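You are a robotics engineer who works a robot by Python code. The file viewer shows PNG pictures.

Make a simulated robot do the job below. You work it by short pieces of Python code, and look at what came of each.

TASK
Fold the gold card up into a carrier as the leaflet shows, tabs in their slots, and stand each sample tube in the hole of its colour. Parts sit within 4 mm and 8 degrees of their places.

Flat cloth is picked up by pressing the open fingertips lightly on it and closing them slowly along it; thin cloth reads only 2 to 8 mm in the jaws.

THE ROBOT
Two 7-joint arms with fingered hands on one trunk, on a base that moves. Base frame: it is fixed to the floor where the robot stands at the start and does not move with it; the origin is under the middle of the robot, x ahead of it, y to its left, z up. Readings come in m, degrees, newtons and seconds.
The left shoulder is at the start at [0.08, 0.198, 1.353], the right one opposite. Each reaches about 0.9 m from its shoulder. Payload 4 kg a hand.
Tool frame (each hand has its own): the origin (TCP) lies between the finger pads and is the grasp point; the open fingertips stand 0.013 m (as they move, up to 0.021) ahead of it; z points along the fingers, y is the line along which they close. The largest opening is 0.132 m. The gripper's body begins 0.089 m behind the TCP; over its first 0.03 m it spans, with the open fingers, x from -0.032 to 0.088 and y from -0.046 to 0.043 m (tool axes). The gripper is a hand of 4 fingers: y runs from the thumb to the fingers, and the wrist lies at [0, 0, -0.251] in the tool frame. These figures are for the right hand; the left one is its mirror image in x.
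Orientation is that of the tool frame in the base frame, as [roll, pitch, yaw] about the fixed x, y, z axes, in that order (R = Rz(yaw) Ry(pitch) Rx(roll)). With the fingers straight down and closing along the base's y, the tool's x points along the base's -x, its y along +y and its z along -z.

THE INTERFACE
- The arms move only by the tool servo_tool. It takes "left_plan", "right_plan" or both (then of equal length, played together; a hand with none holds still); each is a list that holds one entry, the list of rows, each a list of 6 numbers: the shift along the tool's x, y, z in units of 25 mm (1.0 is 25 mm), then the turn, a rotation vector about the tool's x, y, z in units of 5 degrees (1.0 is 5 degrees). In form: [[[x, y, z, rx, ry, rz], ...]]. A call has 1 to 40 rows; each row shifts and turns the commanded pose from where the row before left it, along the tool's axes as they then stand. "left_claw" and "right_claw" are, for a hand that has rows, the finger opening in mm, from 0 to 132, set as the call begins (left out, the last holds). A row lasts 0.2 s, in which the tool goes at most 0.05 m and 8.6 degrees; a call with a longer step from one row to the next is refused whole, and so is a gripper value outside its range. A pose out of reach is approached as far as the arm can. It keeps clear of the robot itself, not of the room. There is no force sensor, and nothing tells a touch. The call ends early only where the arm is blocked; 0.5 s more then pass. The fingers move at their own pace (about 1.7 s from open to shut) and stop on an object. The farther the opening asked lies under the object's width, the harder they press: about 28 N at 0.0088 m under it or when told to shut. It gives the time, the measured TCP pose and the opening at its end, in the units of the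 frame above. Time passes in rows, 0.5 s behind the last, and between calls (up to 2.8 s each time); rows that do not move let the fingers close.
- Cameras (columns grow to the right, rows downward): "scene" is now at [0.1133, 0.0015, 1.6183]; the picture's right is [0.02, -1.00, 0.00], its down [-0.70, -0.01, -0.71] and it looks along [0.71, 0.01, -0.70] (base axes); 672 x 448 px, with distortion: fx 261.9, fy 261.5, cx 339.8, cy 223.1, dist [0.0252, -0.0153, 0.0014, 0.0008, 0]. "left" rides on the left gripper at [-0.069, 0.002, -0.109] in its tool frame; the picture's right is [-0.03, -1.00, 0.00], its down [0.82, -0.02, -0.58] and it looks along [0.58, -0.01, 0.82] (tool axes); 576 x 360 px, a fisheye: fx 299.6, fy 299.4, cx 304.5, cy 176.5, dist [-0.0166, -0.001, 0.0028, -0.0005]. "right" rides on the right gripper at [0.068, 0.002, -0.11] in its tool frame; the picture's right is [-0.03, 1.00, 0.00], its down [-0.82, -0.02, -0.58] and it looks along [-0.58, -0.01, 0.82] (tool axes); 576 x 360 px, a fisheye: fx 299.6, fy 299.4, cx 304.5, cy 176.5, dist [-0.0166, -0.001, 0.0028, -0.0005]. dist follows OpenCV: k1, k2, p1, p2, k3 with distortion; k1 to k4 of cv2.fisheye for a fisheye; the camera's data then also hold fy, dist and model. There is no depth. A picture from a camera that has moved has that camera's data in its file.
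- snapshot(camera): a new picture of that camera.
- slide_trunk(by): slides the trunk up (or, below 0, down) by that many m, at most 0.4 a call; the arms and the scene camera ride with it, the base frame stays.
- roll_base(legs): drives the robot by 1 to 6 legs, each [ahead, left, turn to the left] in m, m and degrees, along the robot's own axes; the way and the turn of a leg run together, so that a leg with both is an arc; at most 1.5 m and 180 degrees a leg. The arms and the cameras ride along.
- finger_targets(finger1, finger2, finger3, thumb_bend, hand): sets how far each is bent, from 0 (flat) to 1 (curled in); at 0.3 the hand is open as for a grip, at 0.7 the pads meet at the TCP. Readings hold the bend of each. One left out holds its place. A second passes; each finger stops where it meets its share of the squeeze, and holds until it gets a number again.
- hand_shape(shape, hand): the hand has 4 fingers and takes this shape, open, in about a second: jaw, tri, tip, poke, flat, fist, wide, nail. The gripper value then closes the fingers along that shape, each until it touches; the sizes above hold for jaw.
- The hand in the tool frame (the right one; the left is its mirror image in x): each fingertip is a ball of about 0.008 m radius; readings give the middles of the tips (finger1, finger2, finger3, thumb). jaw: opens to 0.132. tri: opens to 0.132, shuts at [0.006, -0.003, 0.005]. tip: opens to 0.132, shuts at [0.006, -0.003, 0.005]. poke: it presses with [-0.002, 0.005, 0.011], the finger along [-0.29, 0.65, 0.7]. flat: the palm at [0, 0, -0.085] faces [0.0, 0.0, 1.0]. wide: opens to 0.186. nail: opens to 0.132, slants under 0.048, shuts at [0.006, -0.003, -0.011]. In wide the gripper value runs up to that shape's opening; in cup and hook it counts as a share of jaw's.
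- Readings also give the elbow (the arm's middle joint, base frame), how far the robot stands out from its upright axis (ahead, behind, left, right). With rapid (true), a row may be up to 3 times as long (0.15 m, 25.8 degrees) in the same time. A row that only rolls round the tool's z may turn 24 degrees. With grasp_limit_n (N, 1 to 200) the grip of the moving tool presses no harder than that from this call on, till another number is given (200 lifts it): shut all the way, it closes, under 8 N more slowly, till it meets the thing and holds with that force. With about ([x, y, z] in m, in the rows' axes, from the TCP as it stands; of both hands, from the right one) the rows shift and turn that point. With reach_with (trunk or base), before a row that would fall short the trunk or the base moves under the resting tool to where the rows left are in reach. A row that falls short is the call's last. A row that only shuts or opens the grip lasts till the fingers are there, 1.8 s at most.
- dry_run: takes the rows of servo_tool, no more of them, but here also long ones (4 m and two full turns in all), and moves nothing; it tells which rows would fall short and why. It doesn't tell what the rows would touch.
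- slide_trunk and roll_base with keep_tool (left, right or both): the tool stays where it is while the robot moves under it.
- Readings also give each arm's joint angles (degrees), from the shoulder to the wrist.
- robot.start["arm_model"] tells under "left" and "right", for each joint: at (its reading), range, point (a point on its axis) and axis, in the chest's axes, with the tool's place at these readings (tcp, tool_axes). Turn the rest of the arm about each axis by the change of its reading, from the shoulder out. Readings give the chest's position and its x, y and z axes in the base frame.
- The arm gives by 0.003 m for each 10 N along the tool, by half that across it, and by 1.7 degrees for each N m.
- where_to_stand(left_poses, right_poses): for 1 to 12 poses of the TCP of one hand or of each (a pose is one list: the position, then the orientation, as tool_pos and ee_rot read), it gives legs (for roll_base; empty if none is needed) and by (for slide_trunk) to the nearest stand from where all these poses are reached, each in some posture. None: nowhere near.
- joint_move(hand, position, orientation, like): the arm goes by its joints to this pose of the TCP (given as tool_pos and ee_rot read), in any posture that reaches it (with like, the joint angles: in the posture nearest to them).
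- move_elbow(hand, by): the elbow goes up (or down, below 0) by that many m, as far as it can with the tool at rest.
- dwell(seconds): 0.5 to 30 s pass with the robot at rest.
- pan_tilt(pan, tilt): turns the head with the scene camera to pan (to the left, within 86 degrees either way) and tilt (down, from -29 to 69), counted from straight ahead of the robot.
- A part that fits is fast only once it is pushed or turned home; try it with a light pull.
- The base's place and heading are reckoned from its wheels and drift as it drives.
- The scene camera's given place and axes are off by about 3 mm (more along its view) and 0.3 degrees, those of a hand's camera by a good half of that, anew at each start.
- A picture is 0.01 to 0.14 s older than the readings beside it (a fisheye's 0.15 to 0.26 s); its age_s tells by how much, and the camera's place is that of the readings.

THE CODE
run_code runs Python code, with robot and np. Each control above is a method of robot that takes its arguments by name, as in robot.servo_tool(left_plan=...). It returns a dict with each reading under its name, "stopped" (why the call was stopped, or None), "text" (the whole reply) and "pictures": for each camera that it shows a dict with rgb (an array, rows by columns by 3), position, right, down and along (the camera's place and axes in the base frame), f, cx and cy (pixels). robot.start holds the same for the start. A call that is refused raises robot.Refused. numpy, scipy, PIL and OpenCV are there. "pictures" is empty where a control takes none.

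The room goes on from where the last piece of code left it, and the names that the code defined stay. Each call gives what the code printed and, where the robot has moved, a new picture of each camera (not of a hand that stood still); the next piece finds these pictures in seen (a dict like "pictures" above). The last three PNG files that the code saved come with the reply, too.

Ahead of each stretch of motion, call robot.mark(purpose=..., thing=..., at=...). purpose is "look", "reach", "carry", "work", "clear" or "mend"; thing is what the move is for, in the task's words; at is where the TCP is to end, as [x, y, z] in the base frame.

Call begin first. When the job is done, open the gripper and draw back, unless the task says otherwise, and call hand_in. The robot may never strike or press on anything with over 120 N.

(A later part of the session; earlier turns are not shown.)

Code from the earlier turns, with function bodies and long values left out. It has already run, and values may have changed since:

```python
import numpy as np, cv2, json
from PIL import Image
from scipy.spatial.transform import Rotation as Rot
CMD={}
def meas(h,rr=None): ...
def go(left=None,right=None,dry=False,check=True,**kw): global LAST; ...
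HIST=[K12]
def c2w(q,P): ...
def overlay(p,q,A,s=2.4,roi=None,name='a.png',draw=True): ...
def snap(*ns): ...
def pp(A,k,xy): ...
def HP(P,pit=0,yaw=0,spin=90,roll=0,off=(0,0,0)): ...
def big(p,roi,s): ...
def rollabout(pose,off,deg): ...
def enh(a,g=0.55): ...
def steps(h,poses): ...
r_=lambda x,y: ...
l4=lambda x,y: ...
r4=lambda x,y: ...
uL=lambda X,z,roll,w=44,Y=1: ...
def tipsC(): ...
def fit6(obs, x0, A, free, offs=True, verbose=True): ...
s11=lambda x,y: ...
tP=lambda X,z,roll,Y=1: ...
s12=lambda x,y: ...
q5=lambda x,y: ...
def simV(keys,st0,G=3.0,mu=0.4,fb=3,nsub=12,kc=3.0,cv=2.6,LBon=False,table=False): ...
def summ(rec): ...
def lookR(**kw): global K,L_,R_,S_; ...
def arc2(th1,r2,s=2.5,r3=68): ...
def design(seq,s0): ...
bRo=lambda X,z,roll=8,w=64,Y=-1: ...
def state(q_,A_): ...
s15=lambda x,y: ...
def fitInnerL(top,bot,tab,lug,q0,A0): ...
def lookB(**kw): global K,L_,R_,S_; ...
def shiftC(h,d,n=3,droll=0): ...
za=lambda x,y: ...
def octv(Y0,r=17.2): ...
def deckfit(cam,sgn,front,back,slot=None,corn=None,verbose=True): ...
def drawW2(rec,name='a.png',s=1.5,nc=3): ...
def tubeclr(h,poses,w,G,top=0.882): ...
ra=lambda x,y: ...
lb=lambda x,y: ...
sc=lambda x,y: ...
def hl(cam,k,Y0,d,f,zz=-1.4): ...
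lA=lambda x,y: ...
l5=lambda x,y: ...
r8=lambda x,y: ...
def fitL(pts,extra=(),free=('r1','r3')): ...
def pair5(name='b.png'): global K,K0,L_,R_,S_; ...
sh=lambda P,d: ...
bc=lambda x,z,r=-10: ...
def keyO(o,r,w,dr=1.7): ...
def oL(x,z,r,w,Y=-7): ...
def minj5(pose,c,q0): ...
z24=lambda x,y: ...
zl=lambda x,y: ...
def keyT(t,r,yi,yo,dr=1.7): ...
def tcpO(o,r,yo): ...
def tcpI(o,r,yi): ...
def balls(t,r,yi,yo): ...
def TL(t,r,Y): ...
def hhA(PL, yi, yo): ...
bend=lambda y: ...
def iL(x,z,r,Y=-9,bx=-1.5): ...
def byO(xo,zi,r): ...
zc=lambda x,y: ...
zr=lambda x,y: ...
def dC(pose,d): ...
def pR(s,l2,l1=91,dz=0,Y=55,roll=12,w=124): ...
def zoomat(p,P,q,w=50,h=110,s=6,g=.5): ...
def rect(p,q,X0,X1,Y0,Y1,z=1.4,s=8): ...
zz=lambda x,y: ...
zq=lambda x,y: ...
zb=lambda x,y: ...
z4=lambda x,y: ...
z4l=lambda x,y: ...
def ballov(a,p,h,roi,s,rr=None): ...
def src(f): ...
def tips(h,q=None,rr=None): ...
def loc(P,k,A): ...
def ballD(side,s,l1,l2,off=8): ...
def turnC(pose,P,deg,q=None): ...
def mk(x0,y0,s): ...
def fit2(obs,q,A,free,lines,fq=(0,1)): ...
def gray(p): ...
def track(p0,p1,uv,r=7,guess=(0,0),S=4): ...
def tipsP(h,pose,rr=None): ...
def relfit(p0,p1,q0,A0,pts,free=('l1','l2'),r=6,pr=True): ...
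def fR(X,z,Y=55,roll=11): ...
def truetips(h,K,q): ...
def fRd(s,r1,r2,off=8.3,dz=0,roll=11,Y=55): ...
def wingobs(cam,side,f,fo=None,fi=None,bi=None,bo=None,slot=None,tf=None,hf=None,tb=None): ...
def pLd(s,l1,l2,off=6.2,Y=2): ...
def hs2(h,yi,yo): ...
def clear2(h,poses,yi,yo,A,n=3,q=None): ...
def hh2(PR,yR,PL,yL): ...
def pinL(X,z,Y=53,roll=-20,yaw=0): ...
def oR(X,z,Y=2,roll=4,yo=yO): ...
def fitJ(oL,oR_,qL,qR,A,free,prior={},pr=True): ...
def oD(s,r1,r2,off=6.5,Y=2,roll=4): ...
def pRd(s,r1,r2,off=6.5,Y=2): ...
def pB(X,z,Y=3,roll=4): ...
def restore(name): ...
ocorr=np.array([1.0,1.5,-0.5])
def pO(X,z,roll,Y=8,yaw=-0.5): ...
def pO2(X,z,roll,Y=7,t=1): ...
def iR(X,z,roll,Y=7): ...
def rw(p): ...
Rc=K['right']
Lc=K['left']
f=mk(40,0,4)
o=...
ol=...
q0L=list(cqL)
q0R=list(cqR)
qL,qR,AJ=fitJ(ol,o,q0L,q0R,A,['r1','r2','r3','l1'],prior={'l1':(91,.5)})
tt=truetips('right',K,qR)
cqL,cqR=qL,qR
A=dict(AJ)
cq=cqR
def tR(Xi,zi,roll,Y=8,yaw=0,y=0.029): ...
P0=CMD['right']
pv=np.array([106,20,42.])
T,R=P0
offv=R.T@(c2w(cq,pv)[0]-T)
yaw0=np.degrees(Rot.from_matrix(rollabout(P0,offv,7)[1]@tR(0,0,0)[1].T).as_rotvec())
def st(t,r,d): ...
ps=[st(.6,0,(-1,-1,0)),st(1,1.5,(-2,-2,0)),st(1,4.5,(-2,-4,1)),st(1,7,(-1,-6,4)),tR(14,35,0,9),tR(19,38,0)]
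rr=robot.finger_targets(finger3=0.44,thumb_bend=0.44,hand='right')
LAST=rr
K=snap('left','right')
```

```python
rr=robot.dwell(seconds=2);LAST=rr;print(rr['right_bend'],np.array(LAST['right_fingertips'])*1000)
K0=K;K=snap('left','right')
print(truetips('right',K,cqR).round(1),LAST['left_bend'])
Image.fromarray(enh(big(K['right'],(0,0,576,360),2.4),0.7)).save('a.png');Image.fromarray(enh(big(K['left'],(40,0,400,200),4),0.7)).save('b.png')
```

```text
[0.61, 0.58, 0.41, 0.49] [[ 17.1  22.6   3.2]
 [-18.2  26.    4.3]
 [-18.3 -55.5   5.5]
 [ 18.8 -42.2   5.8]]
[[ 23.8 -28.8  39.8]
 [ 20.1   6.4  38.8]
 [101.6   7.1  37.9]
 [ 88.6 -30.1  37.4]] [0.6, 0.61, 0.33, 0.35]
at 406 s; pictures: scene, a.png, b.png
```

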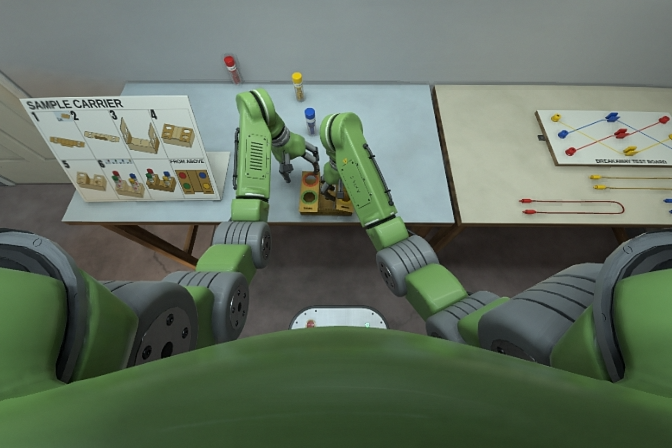

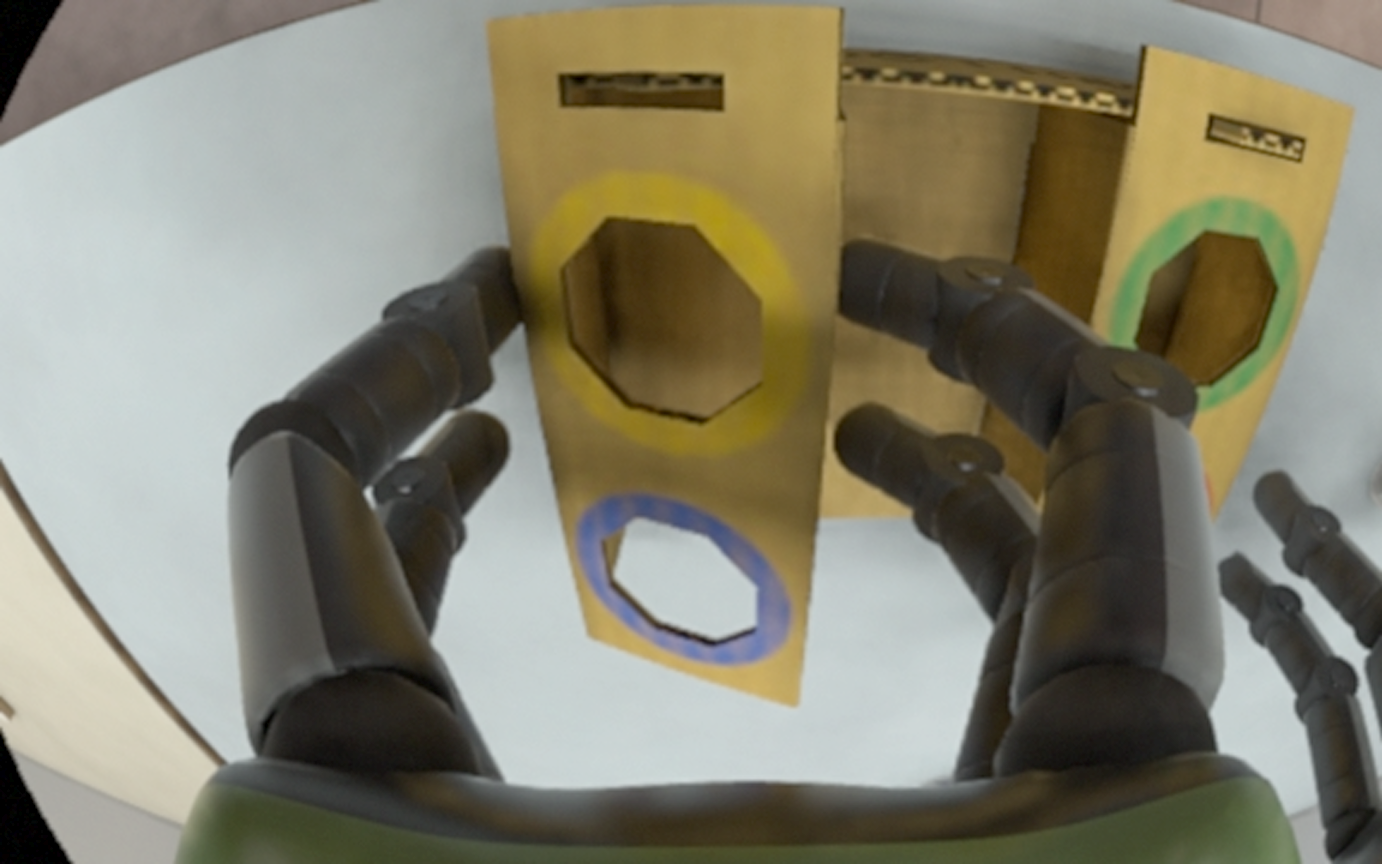

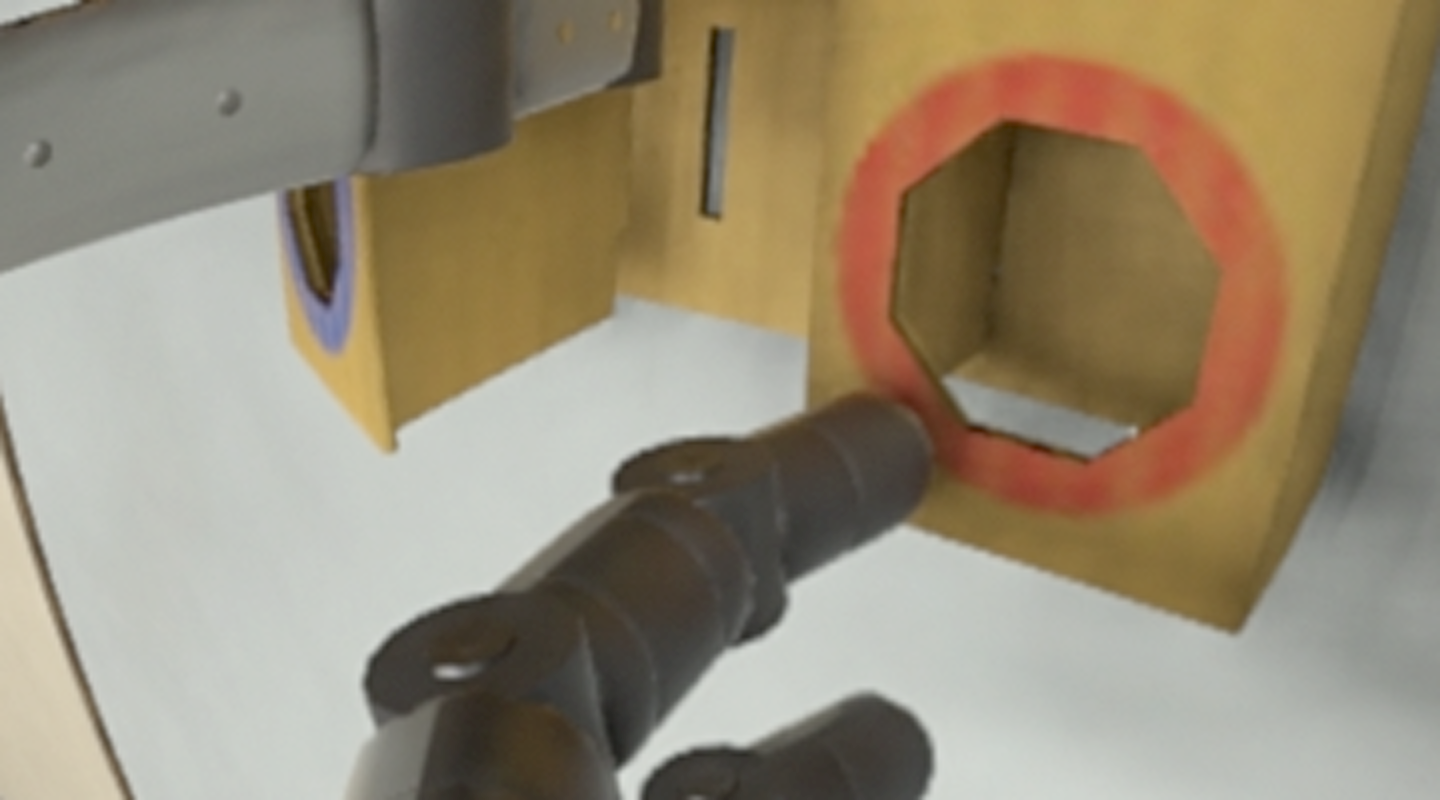

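```python
Rc=K['right'];Lc=K['left'];f=mk(40,0,4)
o=wingobs(Rc,'r',z24,fo=(486,19),fi=(840,7),bi=(798,709),bo=(589,636),slot=[(724,73),(559,73),(560,107),(724,110)])
o+=wingobs(Rc,'l',z24,fi=(1146,46),fo=(1355,108),slot=[(1210,114),(1306,139),(1302,162),(1206,138)])
ol=[(Lc,'r2',(54.5,63.5,-1.2),f(391,454)),(Lc,'r3',(43.5,57,-1.2),f(612,316)),(Lc,'base',(24,46.5,1.2),f(711,219)),(Lc,'base',(24,15.5,1.2),f(723,28)),(Lc,'r2',(-1,63.5,-1.2),f(293,341)),
    (Lc,'l2',(-1,63.5,-1.2),f(1239,633)),(Lc,'l1',(0,63.5,-1.2),f(1318,487))]
A.update(r1=80,r2=85,r3=100)
qL,qR,AJ=fitJ(ol,o,cqL,cqR,A,['r1','r2','r3','l1'],prior={'l1':(91,.5)})
tt=truetips('right',K,qR);print(tt.round(1),loc(tt[2:],'r1',AJ).round(1),loc(tt[:2],'r3',AJ).round(1));print(pp(AJ,'r3',(46.5,30)).round(1),pp(AJ,'r3',(0,30)).round(1));print(tipsP('right',CMD['right']).round(1))
```

```text
[ 0.8213  0.0847 -0.7944  0.7825] [ 0.8221  0.0808 -0.8593  0.7825] {'e': 89.0, 'r1': 82.3, 'r2': 74.7, 'r3': 105.7, 'l1': 91.4, 'l2': 87.6, 'l3': 91.0} [[-5.1, 0.8], [0.2, -1.0], [-0.3, -0.3], [-0.6, 0.4], [-2.8, -0.2], [0.6, 1.6], [1.1, -0.4], [-1.8, 0.7], [-0.1, 0.1], [-1.5, -0.7], [-1.0, -1.1], [0.4, 0.5], [0.8, 0.4], [1.4, -0.3], [0.7, 0.3], [0.9, -0.5], [1.2, -0.4], [-0.4, -0.5], [-0.6, -0.7], [-1.0, -0.3], [-0.7, 0.5]]
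[[ 25.6 -27.1  39.8]
 [ 21.7   8.2  38.8]
 [103.2   9.4  37.9]
 [ 90.4 -27.9  37.4]] [[ 41.    9.4  20.8]
 [ 38.9 -27.9   8.2]] [[ 25.9 -27.1   4.7]
 [ 27.4   8.2   8.5]]
[[27.7 30.  18.8]] [[33.5 30.  64.9]]
[[ 24.4 -28.6  40.3]
 [ 21.    6.7  39.2]
 [102.5   6.8  38. ]
 [ 89.2 -30.3  37.7]]
at 406 s; pictures: none, as the robot has not moved
```

```python
cqL,cqR=qL,qR;A=dict(AJ);cq=cqR
oo2=np.array([0,-0.044,0.0055])
PR=[rollabout(dC(CMD['right'],(x,0,z)),oo2,r) for x,z,r in((0,-.5,-1.5),(0,-1.5,-3.5),(0,-2,-5))]
robot.mark(purpose='work',thing='right deck onto the end wall tab, inner wall tabs into the base slots',at=PR[-1][0].tolist())
go(right=PR,grasp_limit_n=12);print(LAST['right_bend'],np.array(LAST['right_fingertips'])*1000)
rr=robot.finger_targets(finger1=0.603,finger2=0.603,finger3=0.468,thumb_bend=0.468,hand='right');LAST=rr;print(rr['right_bend'],np.array(LAST['right_fingertips'])*1000)
K0=K;K=snap('left','right')
print(truetips('right',K,cqR).round(1),LAST['left_bend'])
Image.fromarray(enh(big(K['right'],(0,0,576,360),2.4),0.7)).save('a.png');Image.fromarray(enh(big(K['left'],(40,0,400,200),4),0.7)).save('b.png')
```

```text
t 407.0 stopped None
  left pos [ 1.223  -0.455   0.8368] err mm [-2.2  2.2  9.1] deg [-0.8 -1.  -0. ] w 0.0796 q [-1.1, 17.8, 20.2, 71.3, 152.1, 134.0, 54.3]
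  right pos [ 1.28   -0.5746  0.82  ] err mm [-0.4  1.  -0.1] deg [0.1 0.3 0.4] w 0.0635 q [-27.4, 5.6, 39.2, 62.8, 120.2, 141.8, 61.0]
NOTE ["right joints allow a turn about the tool's z of: [120.0, -250.0]"]
[0.58, 0.58, 0.43, 0.45] [[ 17.2  28.3   5.1]
 [-18.2  27.8   4.9]
 [-17.6 -52.6   5.7]
 [ 17.4 -51.    5.2]]
[0.59, 0.6, 0.46, 0.47] [[ 18.2  25.9   5. ]
 [-18.3  25.6   4.6]
 [-17.4 -47.4   4.9]
 [ 17.9 -48.5   6.1]]
[[ 22.1 -28.6  28.7]
 [ 21.9   7.9  29. ]
 [ 94.7   8.   34.6]
 [ 96.3 -27.3  33.5]] [0.6, 0.61, 0.33, 0.35]
at 409 s; pictures: scene, right, a.png, b.png
```

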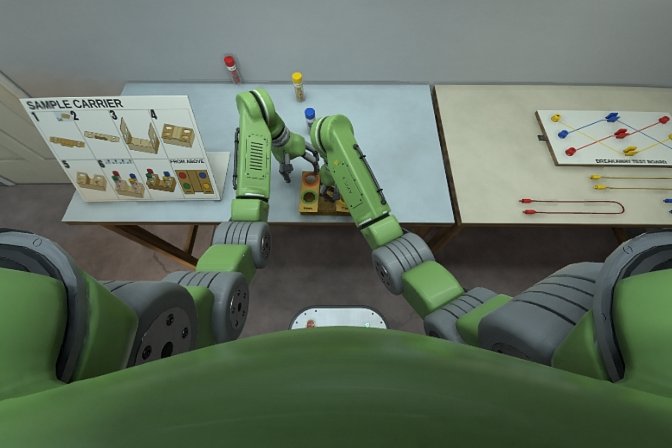

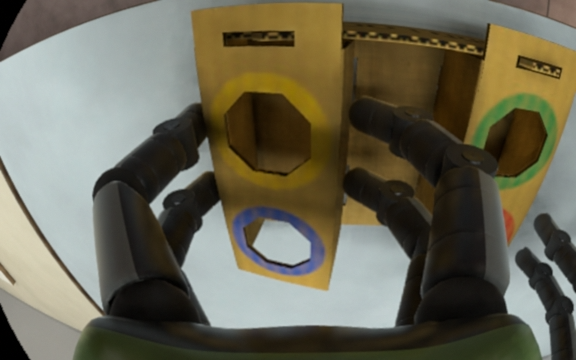

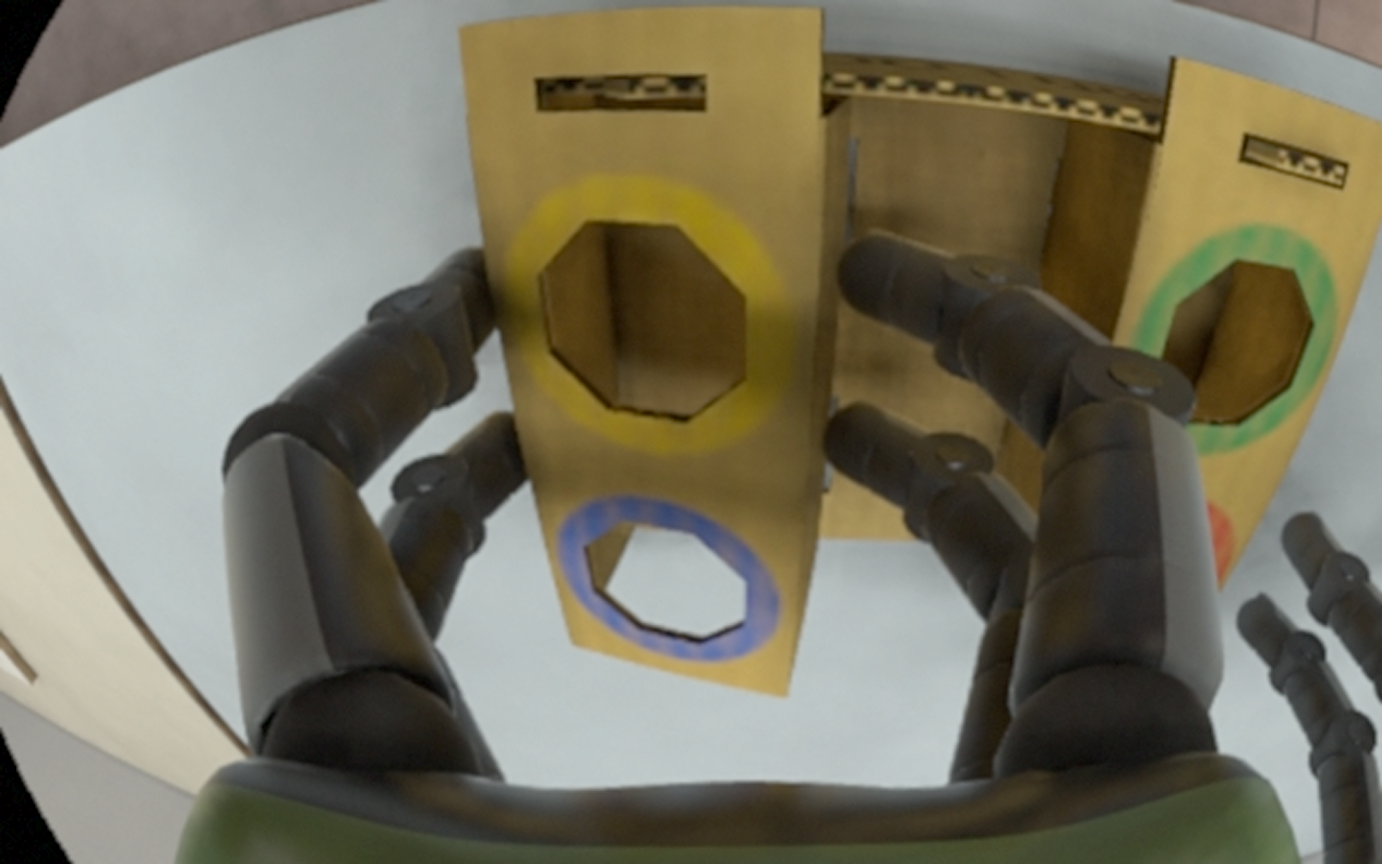

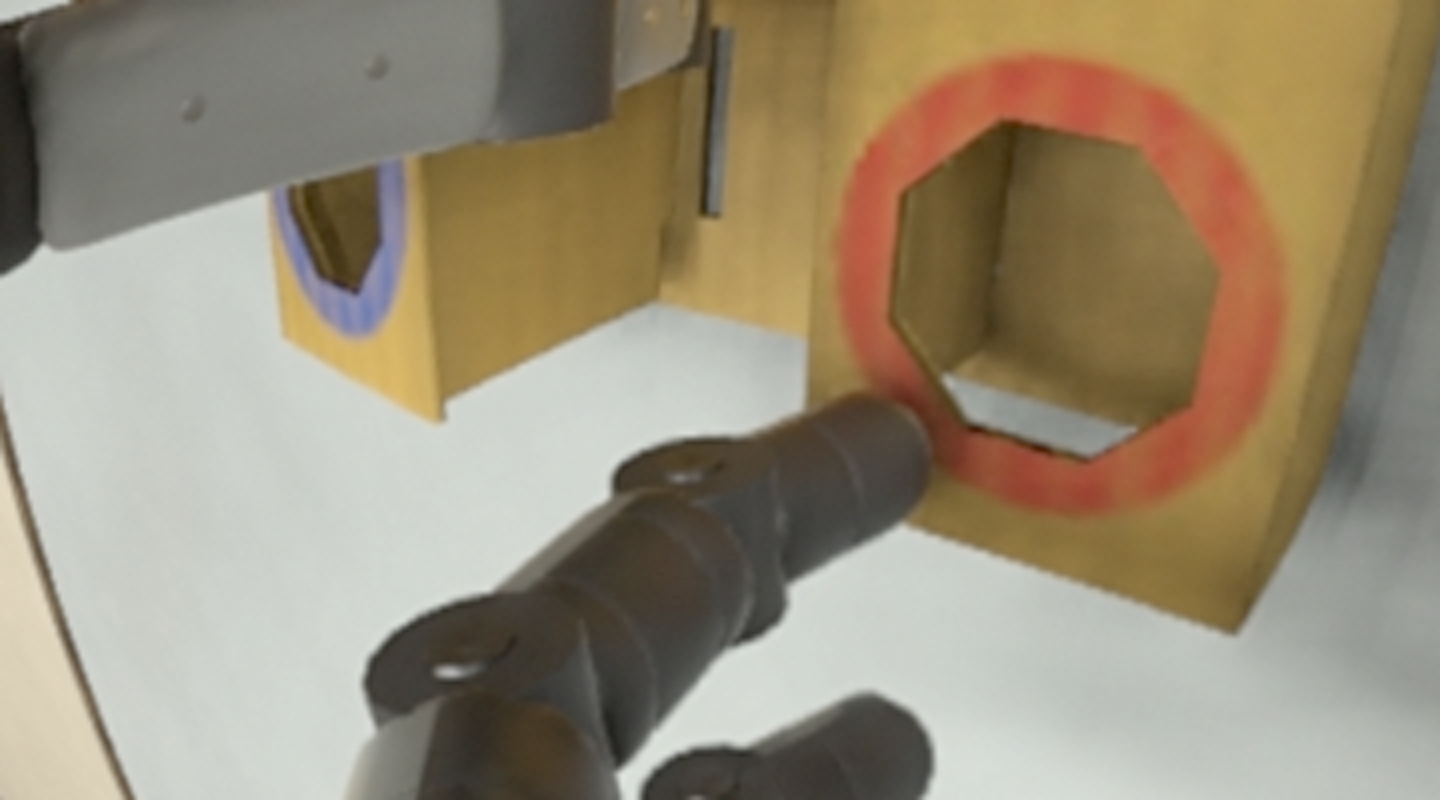

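```python
Rc=K['right'];Lc=K['left'];f=mk(40,0,4)
o=wingobs(Rc,'r',z24,fo=(459,27),fi=(822,8),bi=(787,698),bo=(572,645),slot=[(707,74),(535,75),(537,112),(707,111)],tf=(852,97))
o+=wingobs(Rc,'l',z24,fi=(1176,58),slot=[(1246,133),(1350,163),(1345,188),(1240,160)])
o+=[(Rc,'base',(21.8,-46.5,1.2),z24(860,138)),(Rc,'base',(21.8,46.5,1.2),z24(831,491))]
ol=[(Lc,'r2',(54.5,63.5,-1.2),f(440,423)),(Lc,'r3',(43.5,57,-1.2),f(657,300)),(Lc,'base',(24,46.5,1.2),f(710,218)),(Lc,'base',(24,15.5,1.2),f(722,28)),(Lc,'r2',(-1,63.5,-1.2),f(283,335)),
    (Lc,'l2',(-1,63.5,-1.2),f(1238,634)),(Lc,'l1',(0,63.5,-1.2),f(1317,487))]
A.update(r1=78,r2=90,r3=92)
qL,qR,AJ=fitJ(ol,o,cqL,cqR,A,['r1','r2','r3','l1'],prior={'l1':(91,.5)})
tt=truetips('right',K,qR);print(tt.round(1),loc(tt[2:],'r1',AJ).round(1),loc(tt[:2],'r3',AJ).round(1));print(pp(AJ,'r3',(46.5,30)).round(1),pp(AJ,'r3',(0,30)).round(1));print(tipsP('right',CMD['right']).round(1))
```

```text
[ 0.8214  0.0847 -0.8875  0.7825] [ 0.8232  0.0804 -0.8845  0.7825] {'e': 89.0, 'r1': 79.2, 'r2': 89.8, 'r3': 92.2, 'l1': 91.4, 'l2': 87.6, 'l3': 91.0} [[-1.4, 0.3], [2.2, -1.7], [-0.4, -0.3], [-0.6, 0.2], [-2.1, 0.4], [0.1, 1.3], [0.8, -0.5], [-4.1, -0.2], [0.6, -0.7], [-0.4, 0.5], [-1.6, 0.6], [-0.4, 1.0], [0.3, -0.1], [-0.0, 1.4], [0.3, -0.4], [0.6, -0.4], [0.9, -1.3], [-0.5, -0.5], [0.2, -0.4], [-0.3, 0.2], [-0.3, 0.4], [-0.1, 3.6], [0.7, 2.2]]
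[[ 21.  -28.2  28.7]
 [ 20.8   8.3  29. ]
 [ 93.5   8.5  34.6]
 [ 95.3 -26.8  33.5]] [[ 37.1   8.5   9.8]
 [ 36.4 -26.8  11.6]] [[ 26.5 -28.2   7.6]
 [ 26.2   8.3   7.9]]
[[25.5 30.   7.8]] [[32.6 30.  53.7]]
[[ 23.1 -27.9  30.4]
 [ 23.1   8.6  30.8]
 [ 95.9   8.2  36.9]
 [ 97.3 -27.1  35.8]]
at 409 s; pictures: none, as the robot has not moved
```

```python
cqL,cqR=qL,qR;A=dict(AJ);cq=cqR
rr=robot.finger_targets(finger1=0.617,finger2=0.617,hand='right');LAST=rr;print(rr['right_bend'],np.array(LAST['right_fingertips'])*1000)
PR=[dC(CMD['right'],(x,0,z)) for x,z in((-1.5,-1),(-3.6,-2.6),(-5.4,-3.9),(-6.5,-4.6))]
go(right=PR);print(LAST['right_bend'],np.array(LAST['right_fingertips'])*1000)
K0=K;K=snap('left','right')
print(truetips('right',K,cqR).round(1),LAST['left_bend'])
Image.fromarray(enh(big(K['right'],(0,0,576,360),2.4),0.7)).save('a.png');Image.fromarray(enh(big(K['left'],(100,0,260,125),8),0.6)).save('b.png');Image.fromarray(enh(big(K['right'],(190,10,380,110),7),0.6)).save('c.png')
```

```text
[0.62, 0.62, 0.45, 0.47] [[ 17.3  20.7   6.1]
 [-18.4  21.5   4.9]
 [-18.  -48.5   5.5]
 [ 18.2 -48.5   4.2]]
t 410.8 stopped None
  left pos [ 1.2232 -0.4551  0.8368] err mm [-2.   2.1  9.1] deg [-0.8 -1.  -0. ] w 0.0793 q [-1.1, 17.9, 20.2, 71.3, 152.1, 134.0, 54.3]
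  right pos [ 1.2747 -0.5713  0.8156] err mm [0.  1.3 0.1] deg [0.1 0.3 0.4] w 0.0563 q [-28.1, 6.8, 37.5, 62.5, 121.3, 140.4, 62.9]
NOTE ["right joints allow a turn about the tool's z of: [120.0, -250.0]"]
[0.59, 0.6, 0.46, 0.48] [[ 17.8  26.5   5.3]
 [-17.4  24.9   6.1]
 [-18.  -47.7   5.7]
 [ 17.8 -46.1   6. ]]
[[ 15.5 -26.4  22.8]
 [ 16.7   8.8  22.1]
 [ 89.   10.5  28.4]
 [ 87.9 -25.4  28. ]] [0.6, 0.61, 0.33, 0.35]
at 411 s; pictures: scene, right, a.png, b.png, c.png
```

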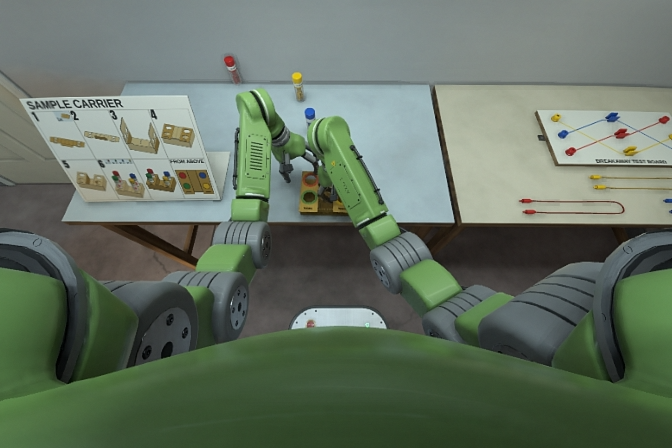

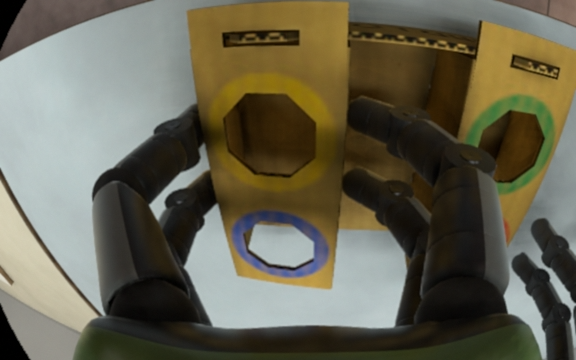

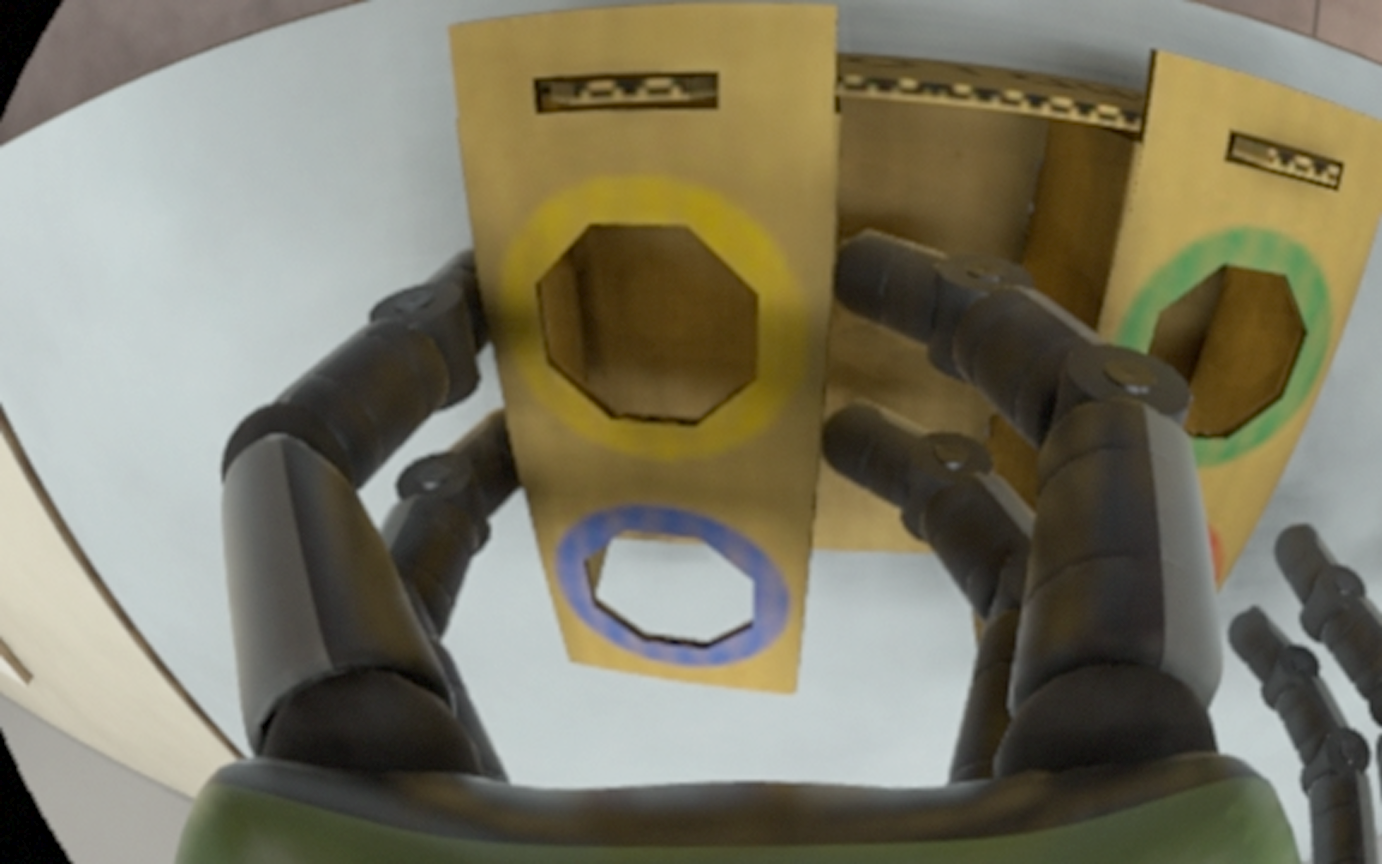

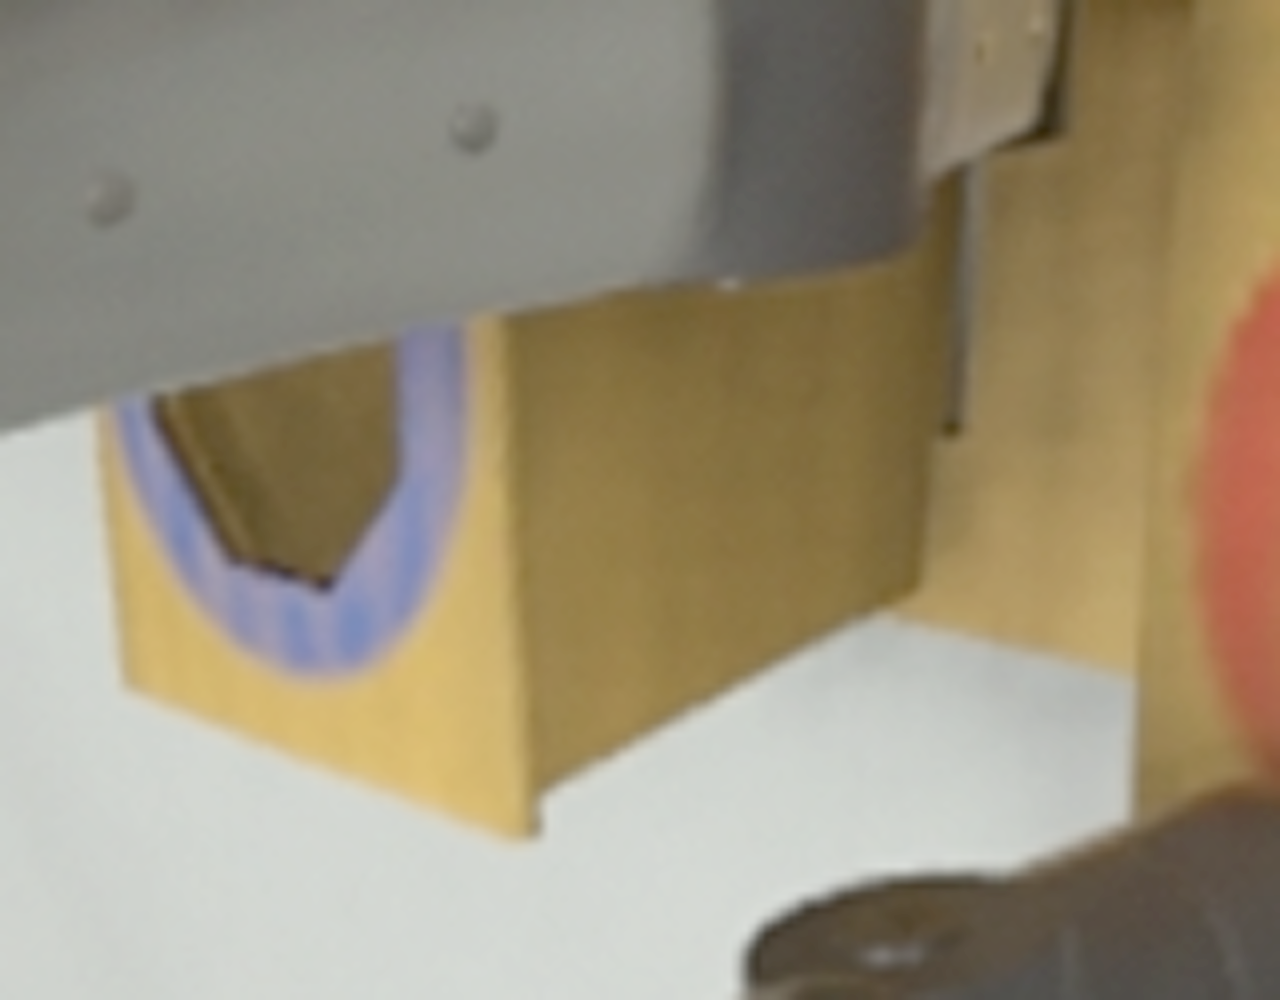

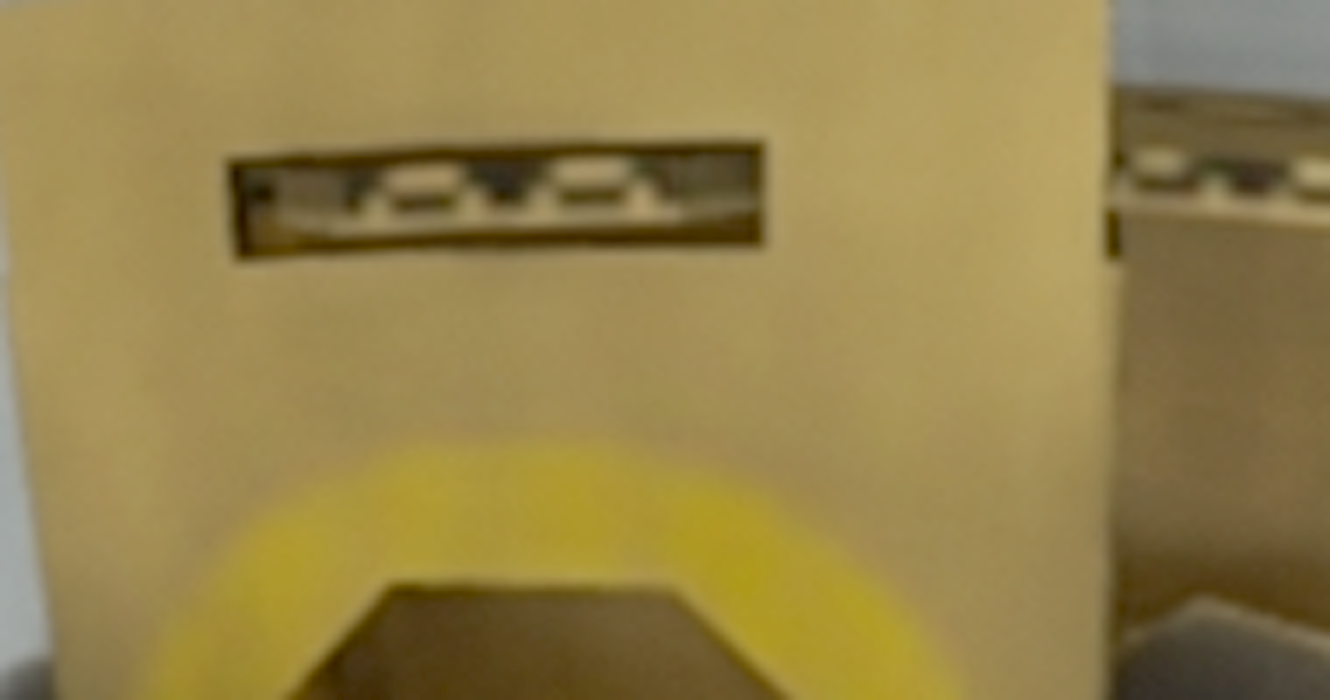

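```python
Rc=K['right'];Lc=K['left'];f=mk(100,0,8);g=mk(40,0,4)
o=wingobs(Rc,'r',z24,fo=(449,26),fi=(836,6),bi=(795,693),bo=(570,660),slot=[(718,72),(534,77),(537,113),(719,107)])
o+=wingobs(Rc,'l',z24,fi=(1156,50),slot=[(1232,131),(1344,162),(1338,189),(1227,158)])
ol=[(Lc,'r2',(54.5,63.5,-1.2),f(528,842)),(Lc,'r3',(43.5,57,-1.2),f(920,589)),(Lc,'base',(21.8,46.5,1.2),f(963,437)),(Lc,'r2',(-1,63.5,-1.2),f(124,686))]
for k_,xy,u in (('l2',(-1,63.5,-1.2),g(1238,634)),('l1',(0,63.5,-1.2),g(1317,487))):
    u1,mx=track(K0['left'],Lc,np.array(u),6);print(u1-np.array(u),mx);ol.append((Lc,k_,xy,u1))
A.update(r1=88,r2=88,r3=93)
qL,qR,AJ=fitJ(ol,o,cqL,cqR,A,['r1','r2','r3','l1'],prior={'l1':(91,.5)})
tt=truetips('right',K,qR);print(tt.round(1),loc(tt[2:],'r1',AJ).round(1),loc(tt[:2],'r3',AJ).round(1));print(pp(AJ,'r3',(46.5,30)).round(1),pp(AJ,'r3',(0,30)).round(1))
def prof(p,x0=205,x1=230,y0=28,y1=48,sl=-0.075):
    G=p['rgb'].astype(float);xs=np.arange(x0,x1,.5);out=[]
    for y in range(y0,y1): out.append([np.interp(xs+sl*(y-(y0+y1)/2),np.arange(G.shape[1]),G[y,:,c]) for c in(0,2)])
    return xs,np.mean(out,0)
for p in(K0['left'],Lc):
    xs,pr_=prof(p);print(' '.join('%g:%d/%d'%(x,r,b) for x,r,b in zip(xs,*pr_) if 212<=x<=225))
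```

```text
[0.125 0.   ] 0.9982503652572632
[-0.25   0.625] 0.9902973175048828
[ 0.8216  0.0847 -0.9654  0.7825] [ 0.8251  0.0816 -0.978   0.7825] {'e': 89.0, 'r1': 89.2, 'r2': 86.9, 'r3': 93.5, 'l1': 91.3, 'l2': 87.7, 'l3': 91.0} [[0.4, 0.1], [0.2, -2.4], [-0.6, 0.2], [-1.7, 0.6], [-0.3, 1.5], [0.8, -0.9], [-5.2, 0.1], [1.5, -1.1], [-0.1, 1.3], [-1.4, 1.9], [0.8, -0.2], [-0.5, 0.8], [-0.5, 0.0], [0.6, 0.5], [0.7, -1.1], [-0.4, -0.7], [0.6, -0.2], [0.3, 0.2], [-0.8, 1.1]]
[[ 13.7 -27.6  22.8]
 [ 14.8   7.6  22.1]
 [ 87.1   9.4  28.4]
 [ 86.1 -26.4  28. ]] [[ 28.6   9.4   9.7]
 [ 28.2 -26.4   8.7]] [[ 25.3 -27.6  10.1]
 [ 26.    7.6   9.1]]
[[23.7 30.   1.5]] [[24.1 30.  48. ]]
212:87/32 212.5:87/33 213:86/34 213.5:85/34 214:80/33 214.5:72/29 215:58/21 215.5:45/14 216:37/13 216.5:36/19 217:45/33 217.5:57/49 218:67/61 218.5:75/68 219:78/69 219.5:82/68 220:88/66 220.5:96/64 221:107/64 221.5:117/63 222:123/60 222.5:127/57 223:129/53 223.5:130/51 224:132/51 224.5:133/51 225:135/52
212:63/20 212.5:63/20 213:63/20 213.5:62/19 214:61/18 214.5:60/17 215:59/16 215.5:57/15 216:56/14 216.5:55/14 217:53/15 217.5:52/16 218:51/18 218.5:51/21 219:52/26 219.5:54/30 220:58/35 220.5:63/38 221:70/41 221.5:77/42 222:82/41 222.5:85/38 223:87/37 223.5:88/35 224:90/35 224.5:92/35 225:94/36
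at 411 s; pictures: none, as the robot has not moved
```

```python
cqL,cqR=qL,qR;A=dict(AJ);cq=cqR
PR=[dC(CMD['right'],(x,0,z)) for x,z in((-.3,-1.2),(-.6,-3),(-.8,-5))]
go(right=PR);print(LAST['right_bend'],np.array(LAST['right_fingertips'])*1000)
K0=K;K=snap('left','right')
print(truetips('right',K,cqR).round(1),LAST['left_bend'])
xs,pr_=prof(K['left']);print(' '.join('%g:%d/%d'%(x,r,b) for x,r,b in zip(xs,*pr_) if 212<=x<=225))
f=mk(100,0,8);ref2=K0['left'];P2={'in':f(528,842),'out':f(124,686),'slot':f(955,435),'foot':f(920,589)}
def rw2(p):
    o_={n:track(ref2,p,np.array(u),5)[0] for n,u in P2.items()};print({n:(v-np.array(P2[n])).round(2).tolist() for n,v in o_.items()},'width',(o_['in']-o_['out']).round(2))
rw2(K0['left']);rw2(K['left'])
Image.fromarray(np.hstack([enh(big(k['left'],(150,0,250,125),7),0.6) for k in(K0,K)])).save('b.png');Image.fromarray(np.vstack([enh(big(k['right'],(190,10,380,70),7),0.6) for k in(K0,K)])).save('c.png')
```

```text
t 411.7 stopped None
  left pos [ 1.2232 -0.4551  0.8369] err mm [-2.   2.1  9.2] deg [-0.8 -1.  -0. ] w 0.0793 q [-1.1, 17.9, 20.2, 71.3, 152.2, 133.9, 54.3]
  right pos [ 1.2739 -0.571   0.8109] err mm [-0.1  1.2  0.4] deg [-0.   0.1  0.3] w 0.0564 q [-28.2, 7.1, 36.4, 62.7, 122.0, 139.3, 63.8]
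NOTE ["right joints allow a turn about the tool's z of: [110.0, -250.0]"]
[0.6, 0.6, 0.46, 0.48] [[ 17.6  24.8   3.8]
 [-17.1  24.4   5.8]
 [-18.3 -47.8   5.6]
 [ 17.8 -46.1   6. ]]
[[ 14.8 -27.4  21.9]
 [ 14.9   7.3  19.9]
 [ 86.8   9.6  26.2]
 [ 85.6 -26.6  25.7]] [0.6, 0.61, 0.33, 0.35]
212:60/22 212.5:59/21 213:58/20 213.5:57/20 214:57/19 214.5:56/19 215:55/18 215.5:55/18 216:55/17 216.5:55/17 217:55/17 217.5:55/17 218:54/16 218.5:53/15 219:52/14 219.5:50/12 220:48/10 220.5:46/8 221:46/8 221.5:49/9 222:56/14 222.5:64/21 223:72/27 223.5:78/30 224:81/31 224.5:83/31 225:84/32
{'in': [0.0, 0.0], 'out': [0.0, 0.0], 'slot': [0.0, 0.0], 'foot': [0.0, 0.0]} width [50.5 19.5]
{'in': [5.25, -1.25], 'out': [1.38, -0.12], 'slot': [1.88, -3.0], 'foot': [2.88, -0.75]} width [54.38 18.38]
at 412 s; pictures: scene, right, b.png, c.png
```

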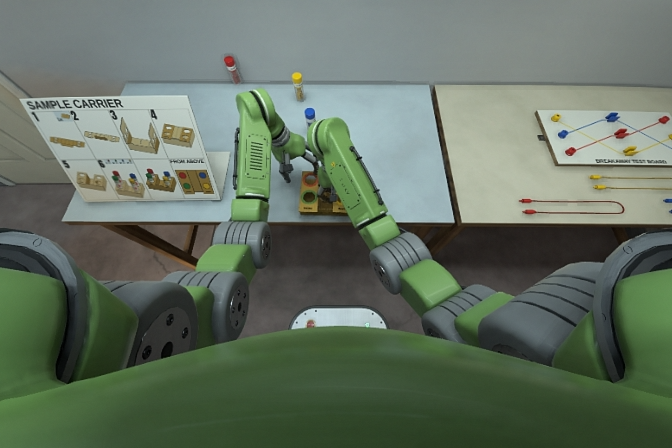

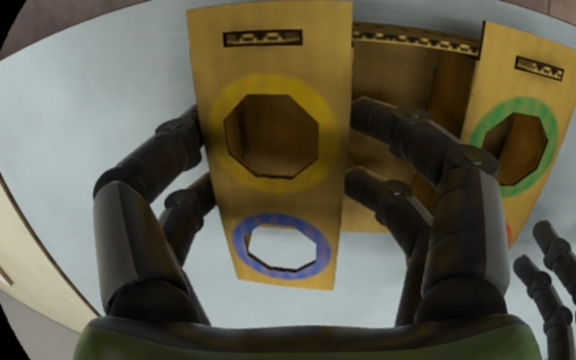

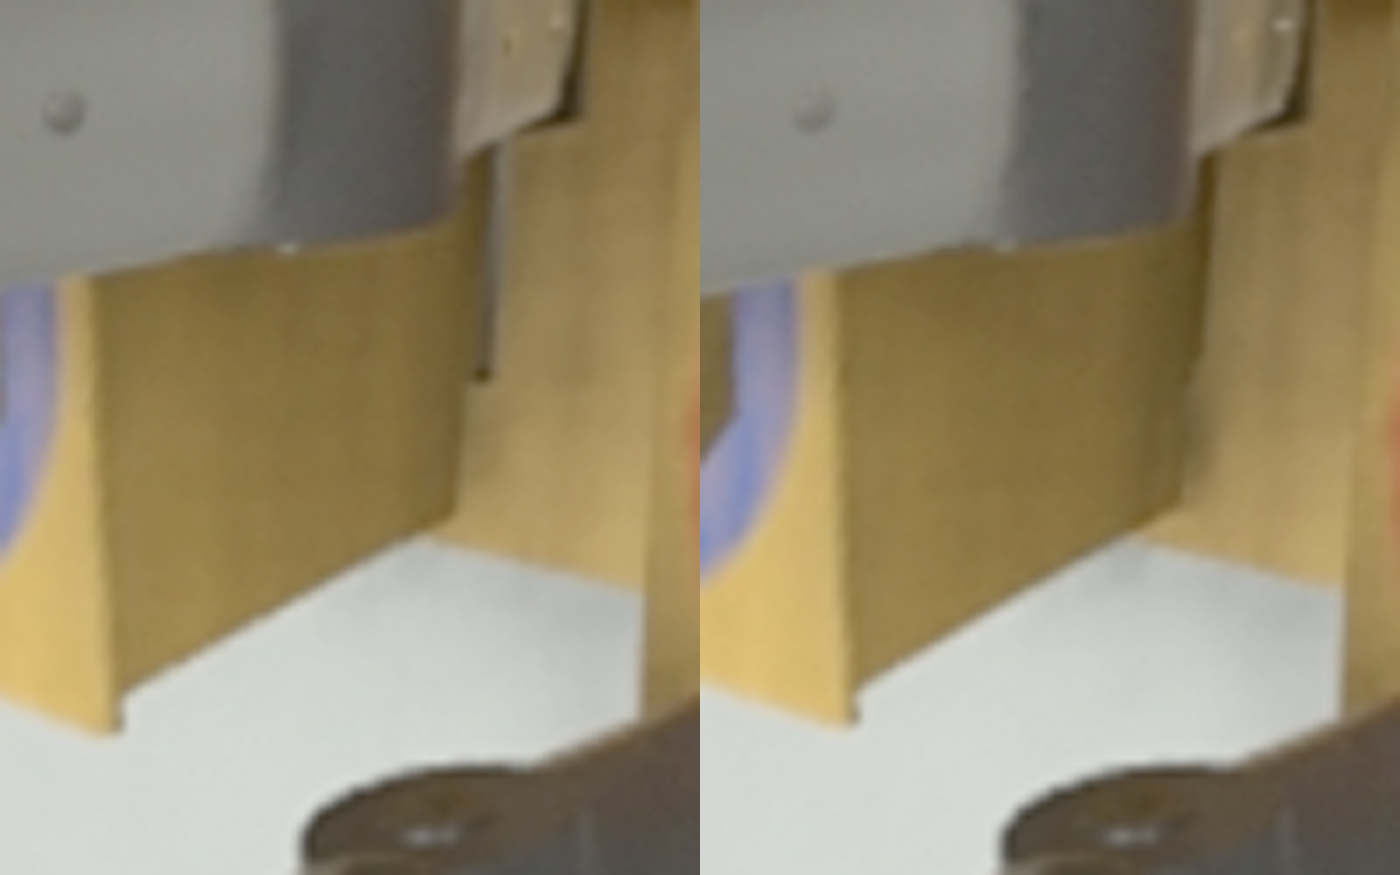

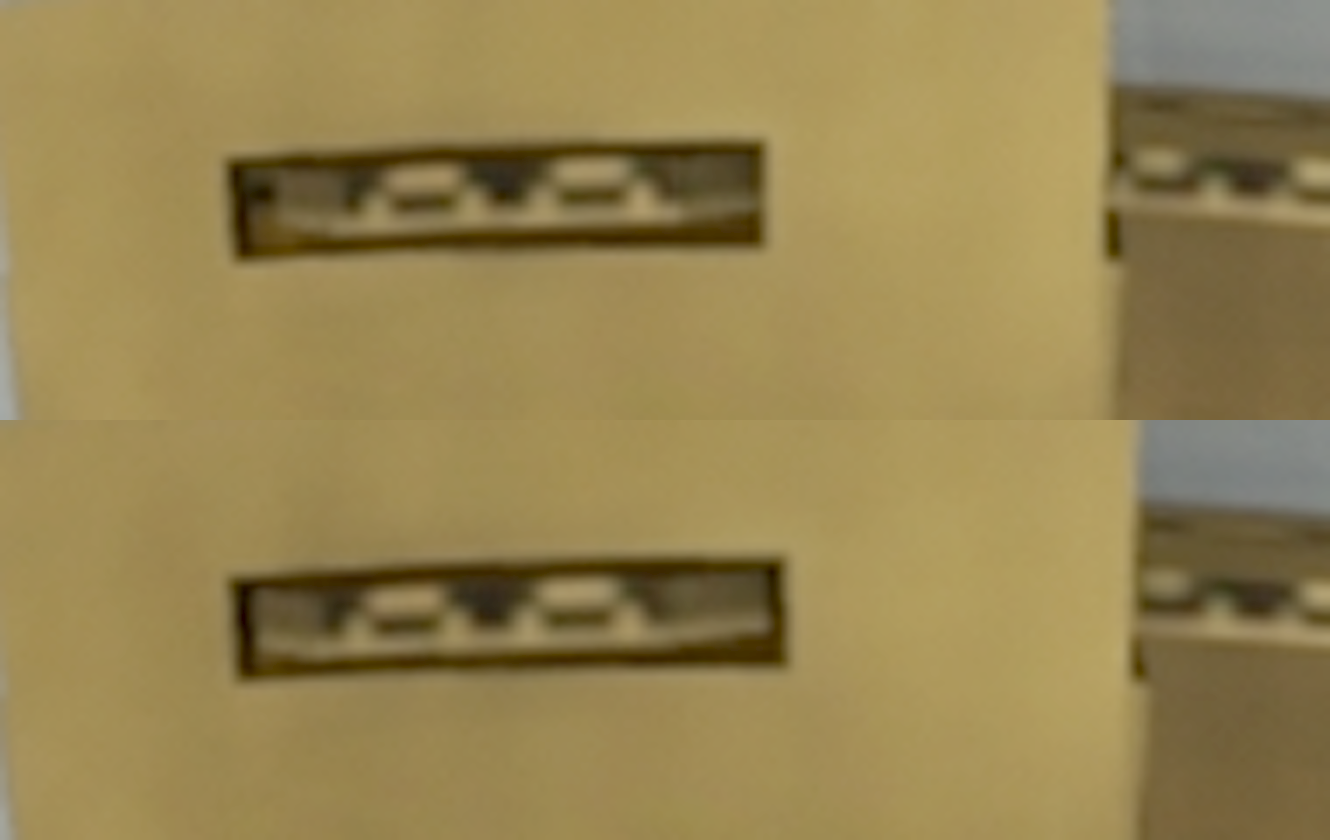

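```python
g=mk(40,0,4)
for n,u in dict(lwallfoot=g(1317,487),ldeck=g(1238,634),inhole=g(985,355),ring=g(850,250),baseedge=g(760,328)).items():
    print(n,[(track(K0['left'],K['left'],np.array(u),r)[0]-np.array(u)).round(2).tolist() for r in(4,7)])
for n,u in dict(endwall=(410,38),lslotfoot=(430,85),llug=(535,66),rlug=(262,37),corner=(437,52),baseback=(360,229)).items():
    print(n,[(track(K0['right'],K['right'],np.array(u,float),r)[0]-np.array(u)).round(2).tolist() for r in(5,9)])
Image.fromarray(np.hstack([enh(big(k['left'],(196,20,240,90),15),0.6) for k in(HIST[-3],K0,K)])).save('b.png')
```

```text
lwallfoot [[0.0, -0.25], [0.0, -0.12]]
ldeck [[-0.12, 0.12], [-0.12, 0.12]]
inhole [[0.0, -0.25], [-0.12, -0.12]]
ring [[0.0, 0.5], [0.12, 0.25]]
baseedge [[0.75, 0.0], [0.5, -0.12]]
endwall [[1.75, 0.38], [1.88, 0.38]]
lslotfoot [[0.75, 2.75], [0.88, 3.0]]
llug [[4.12, 1.5], [4.12, 1.5]]
rlug [[-2.25, 0.38], [-2.25, 0.12]]
corner [[1.75, 0.62], [2.38, 0.62]]
baseback [[0.62, 2.38], [0.88, 2.38]]
at 412 s; pictures: b.png
```

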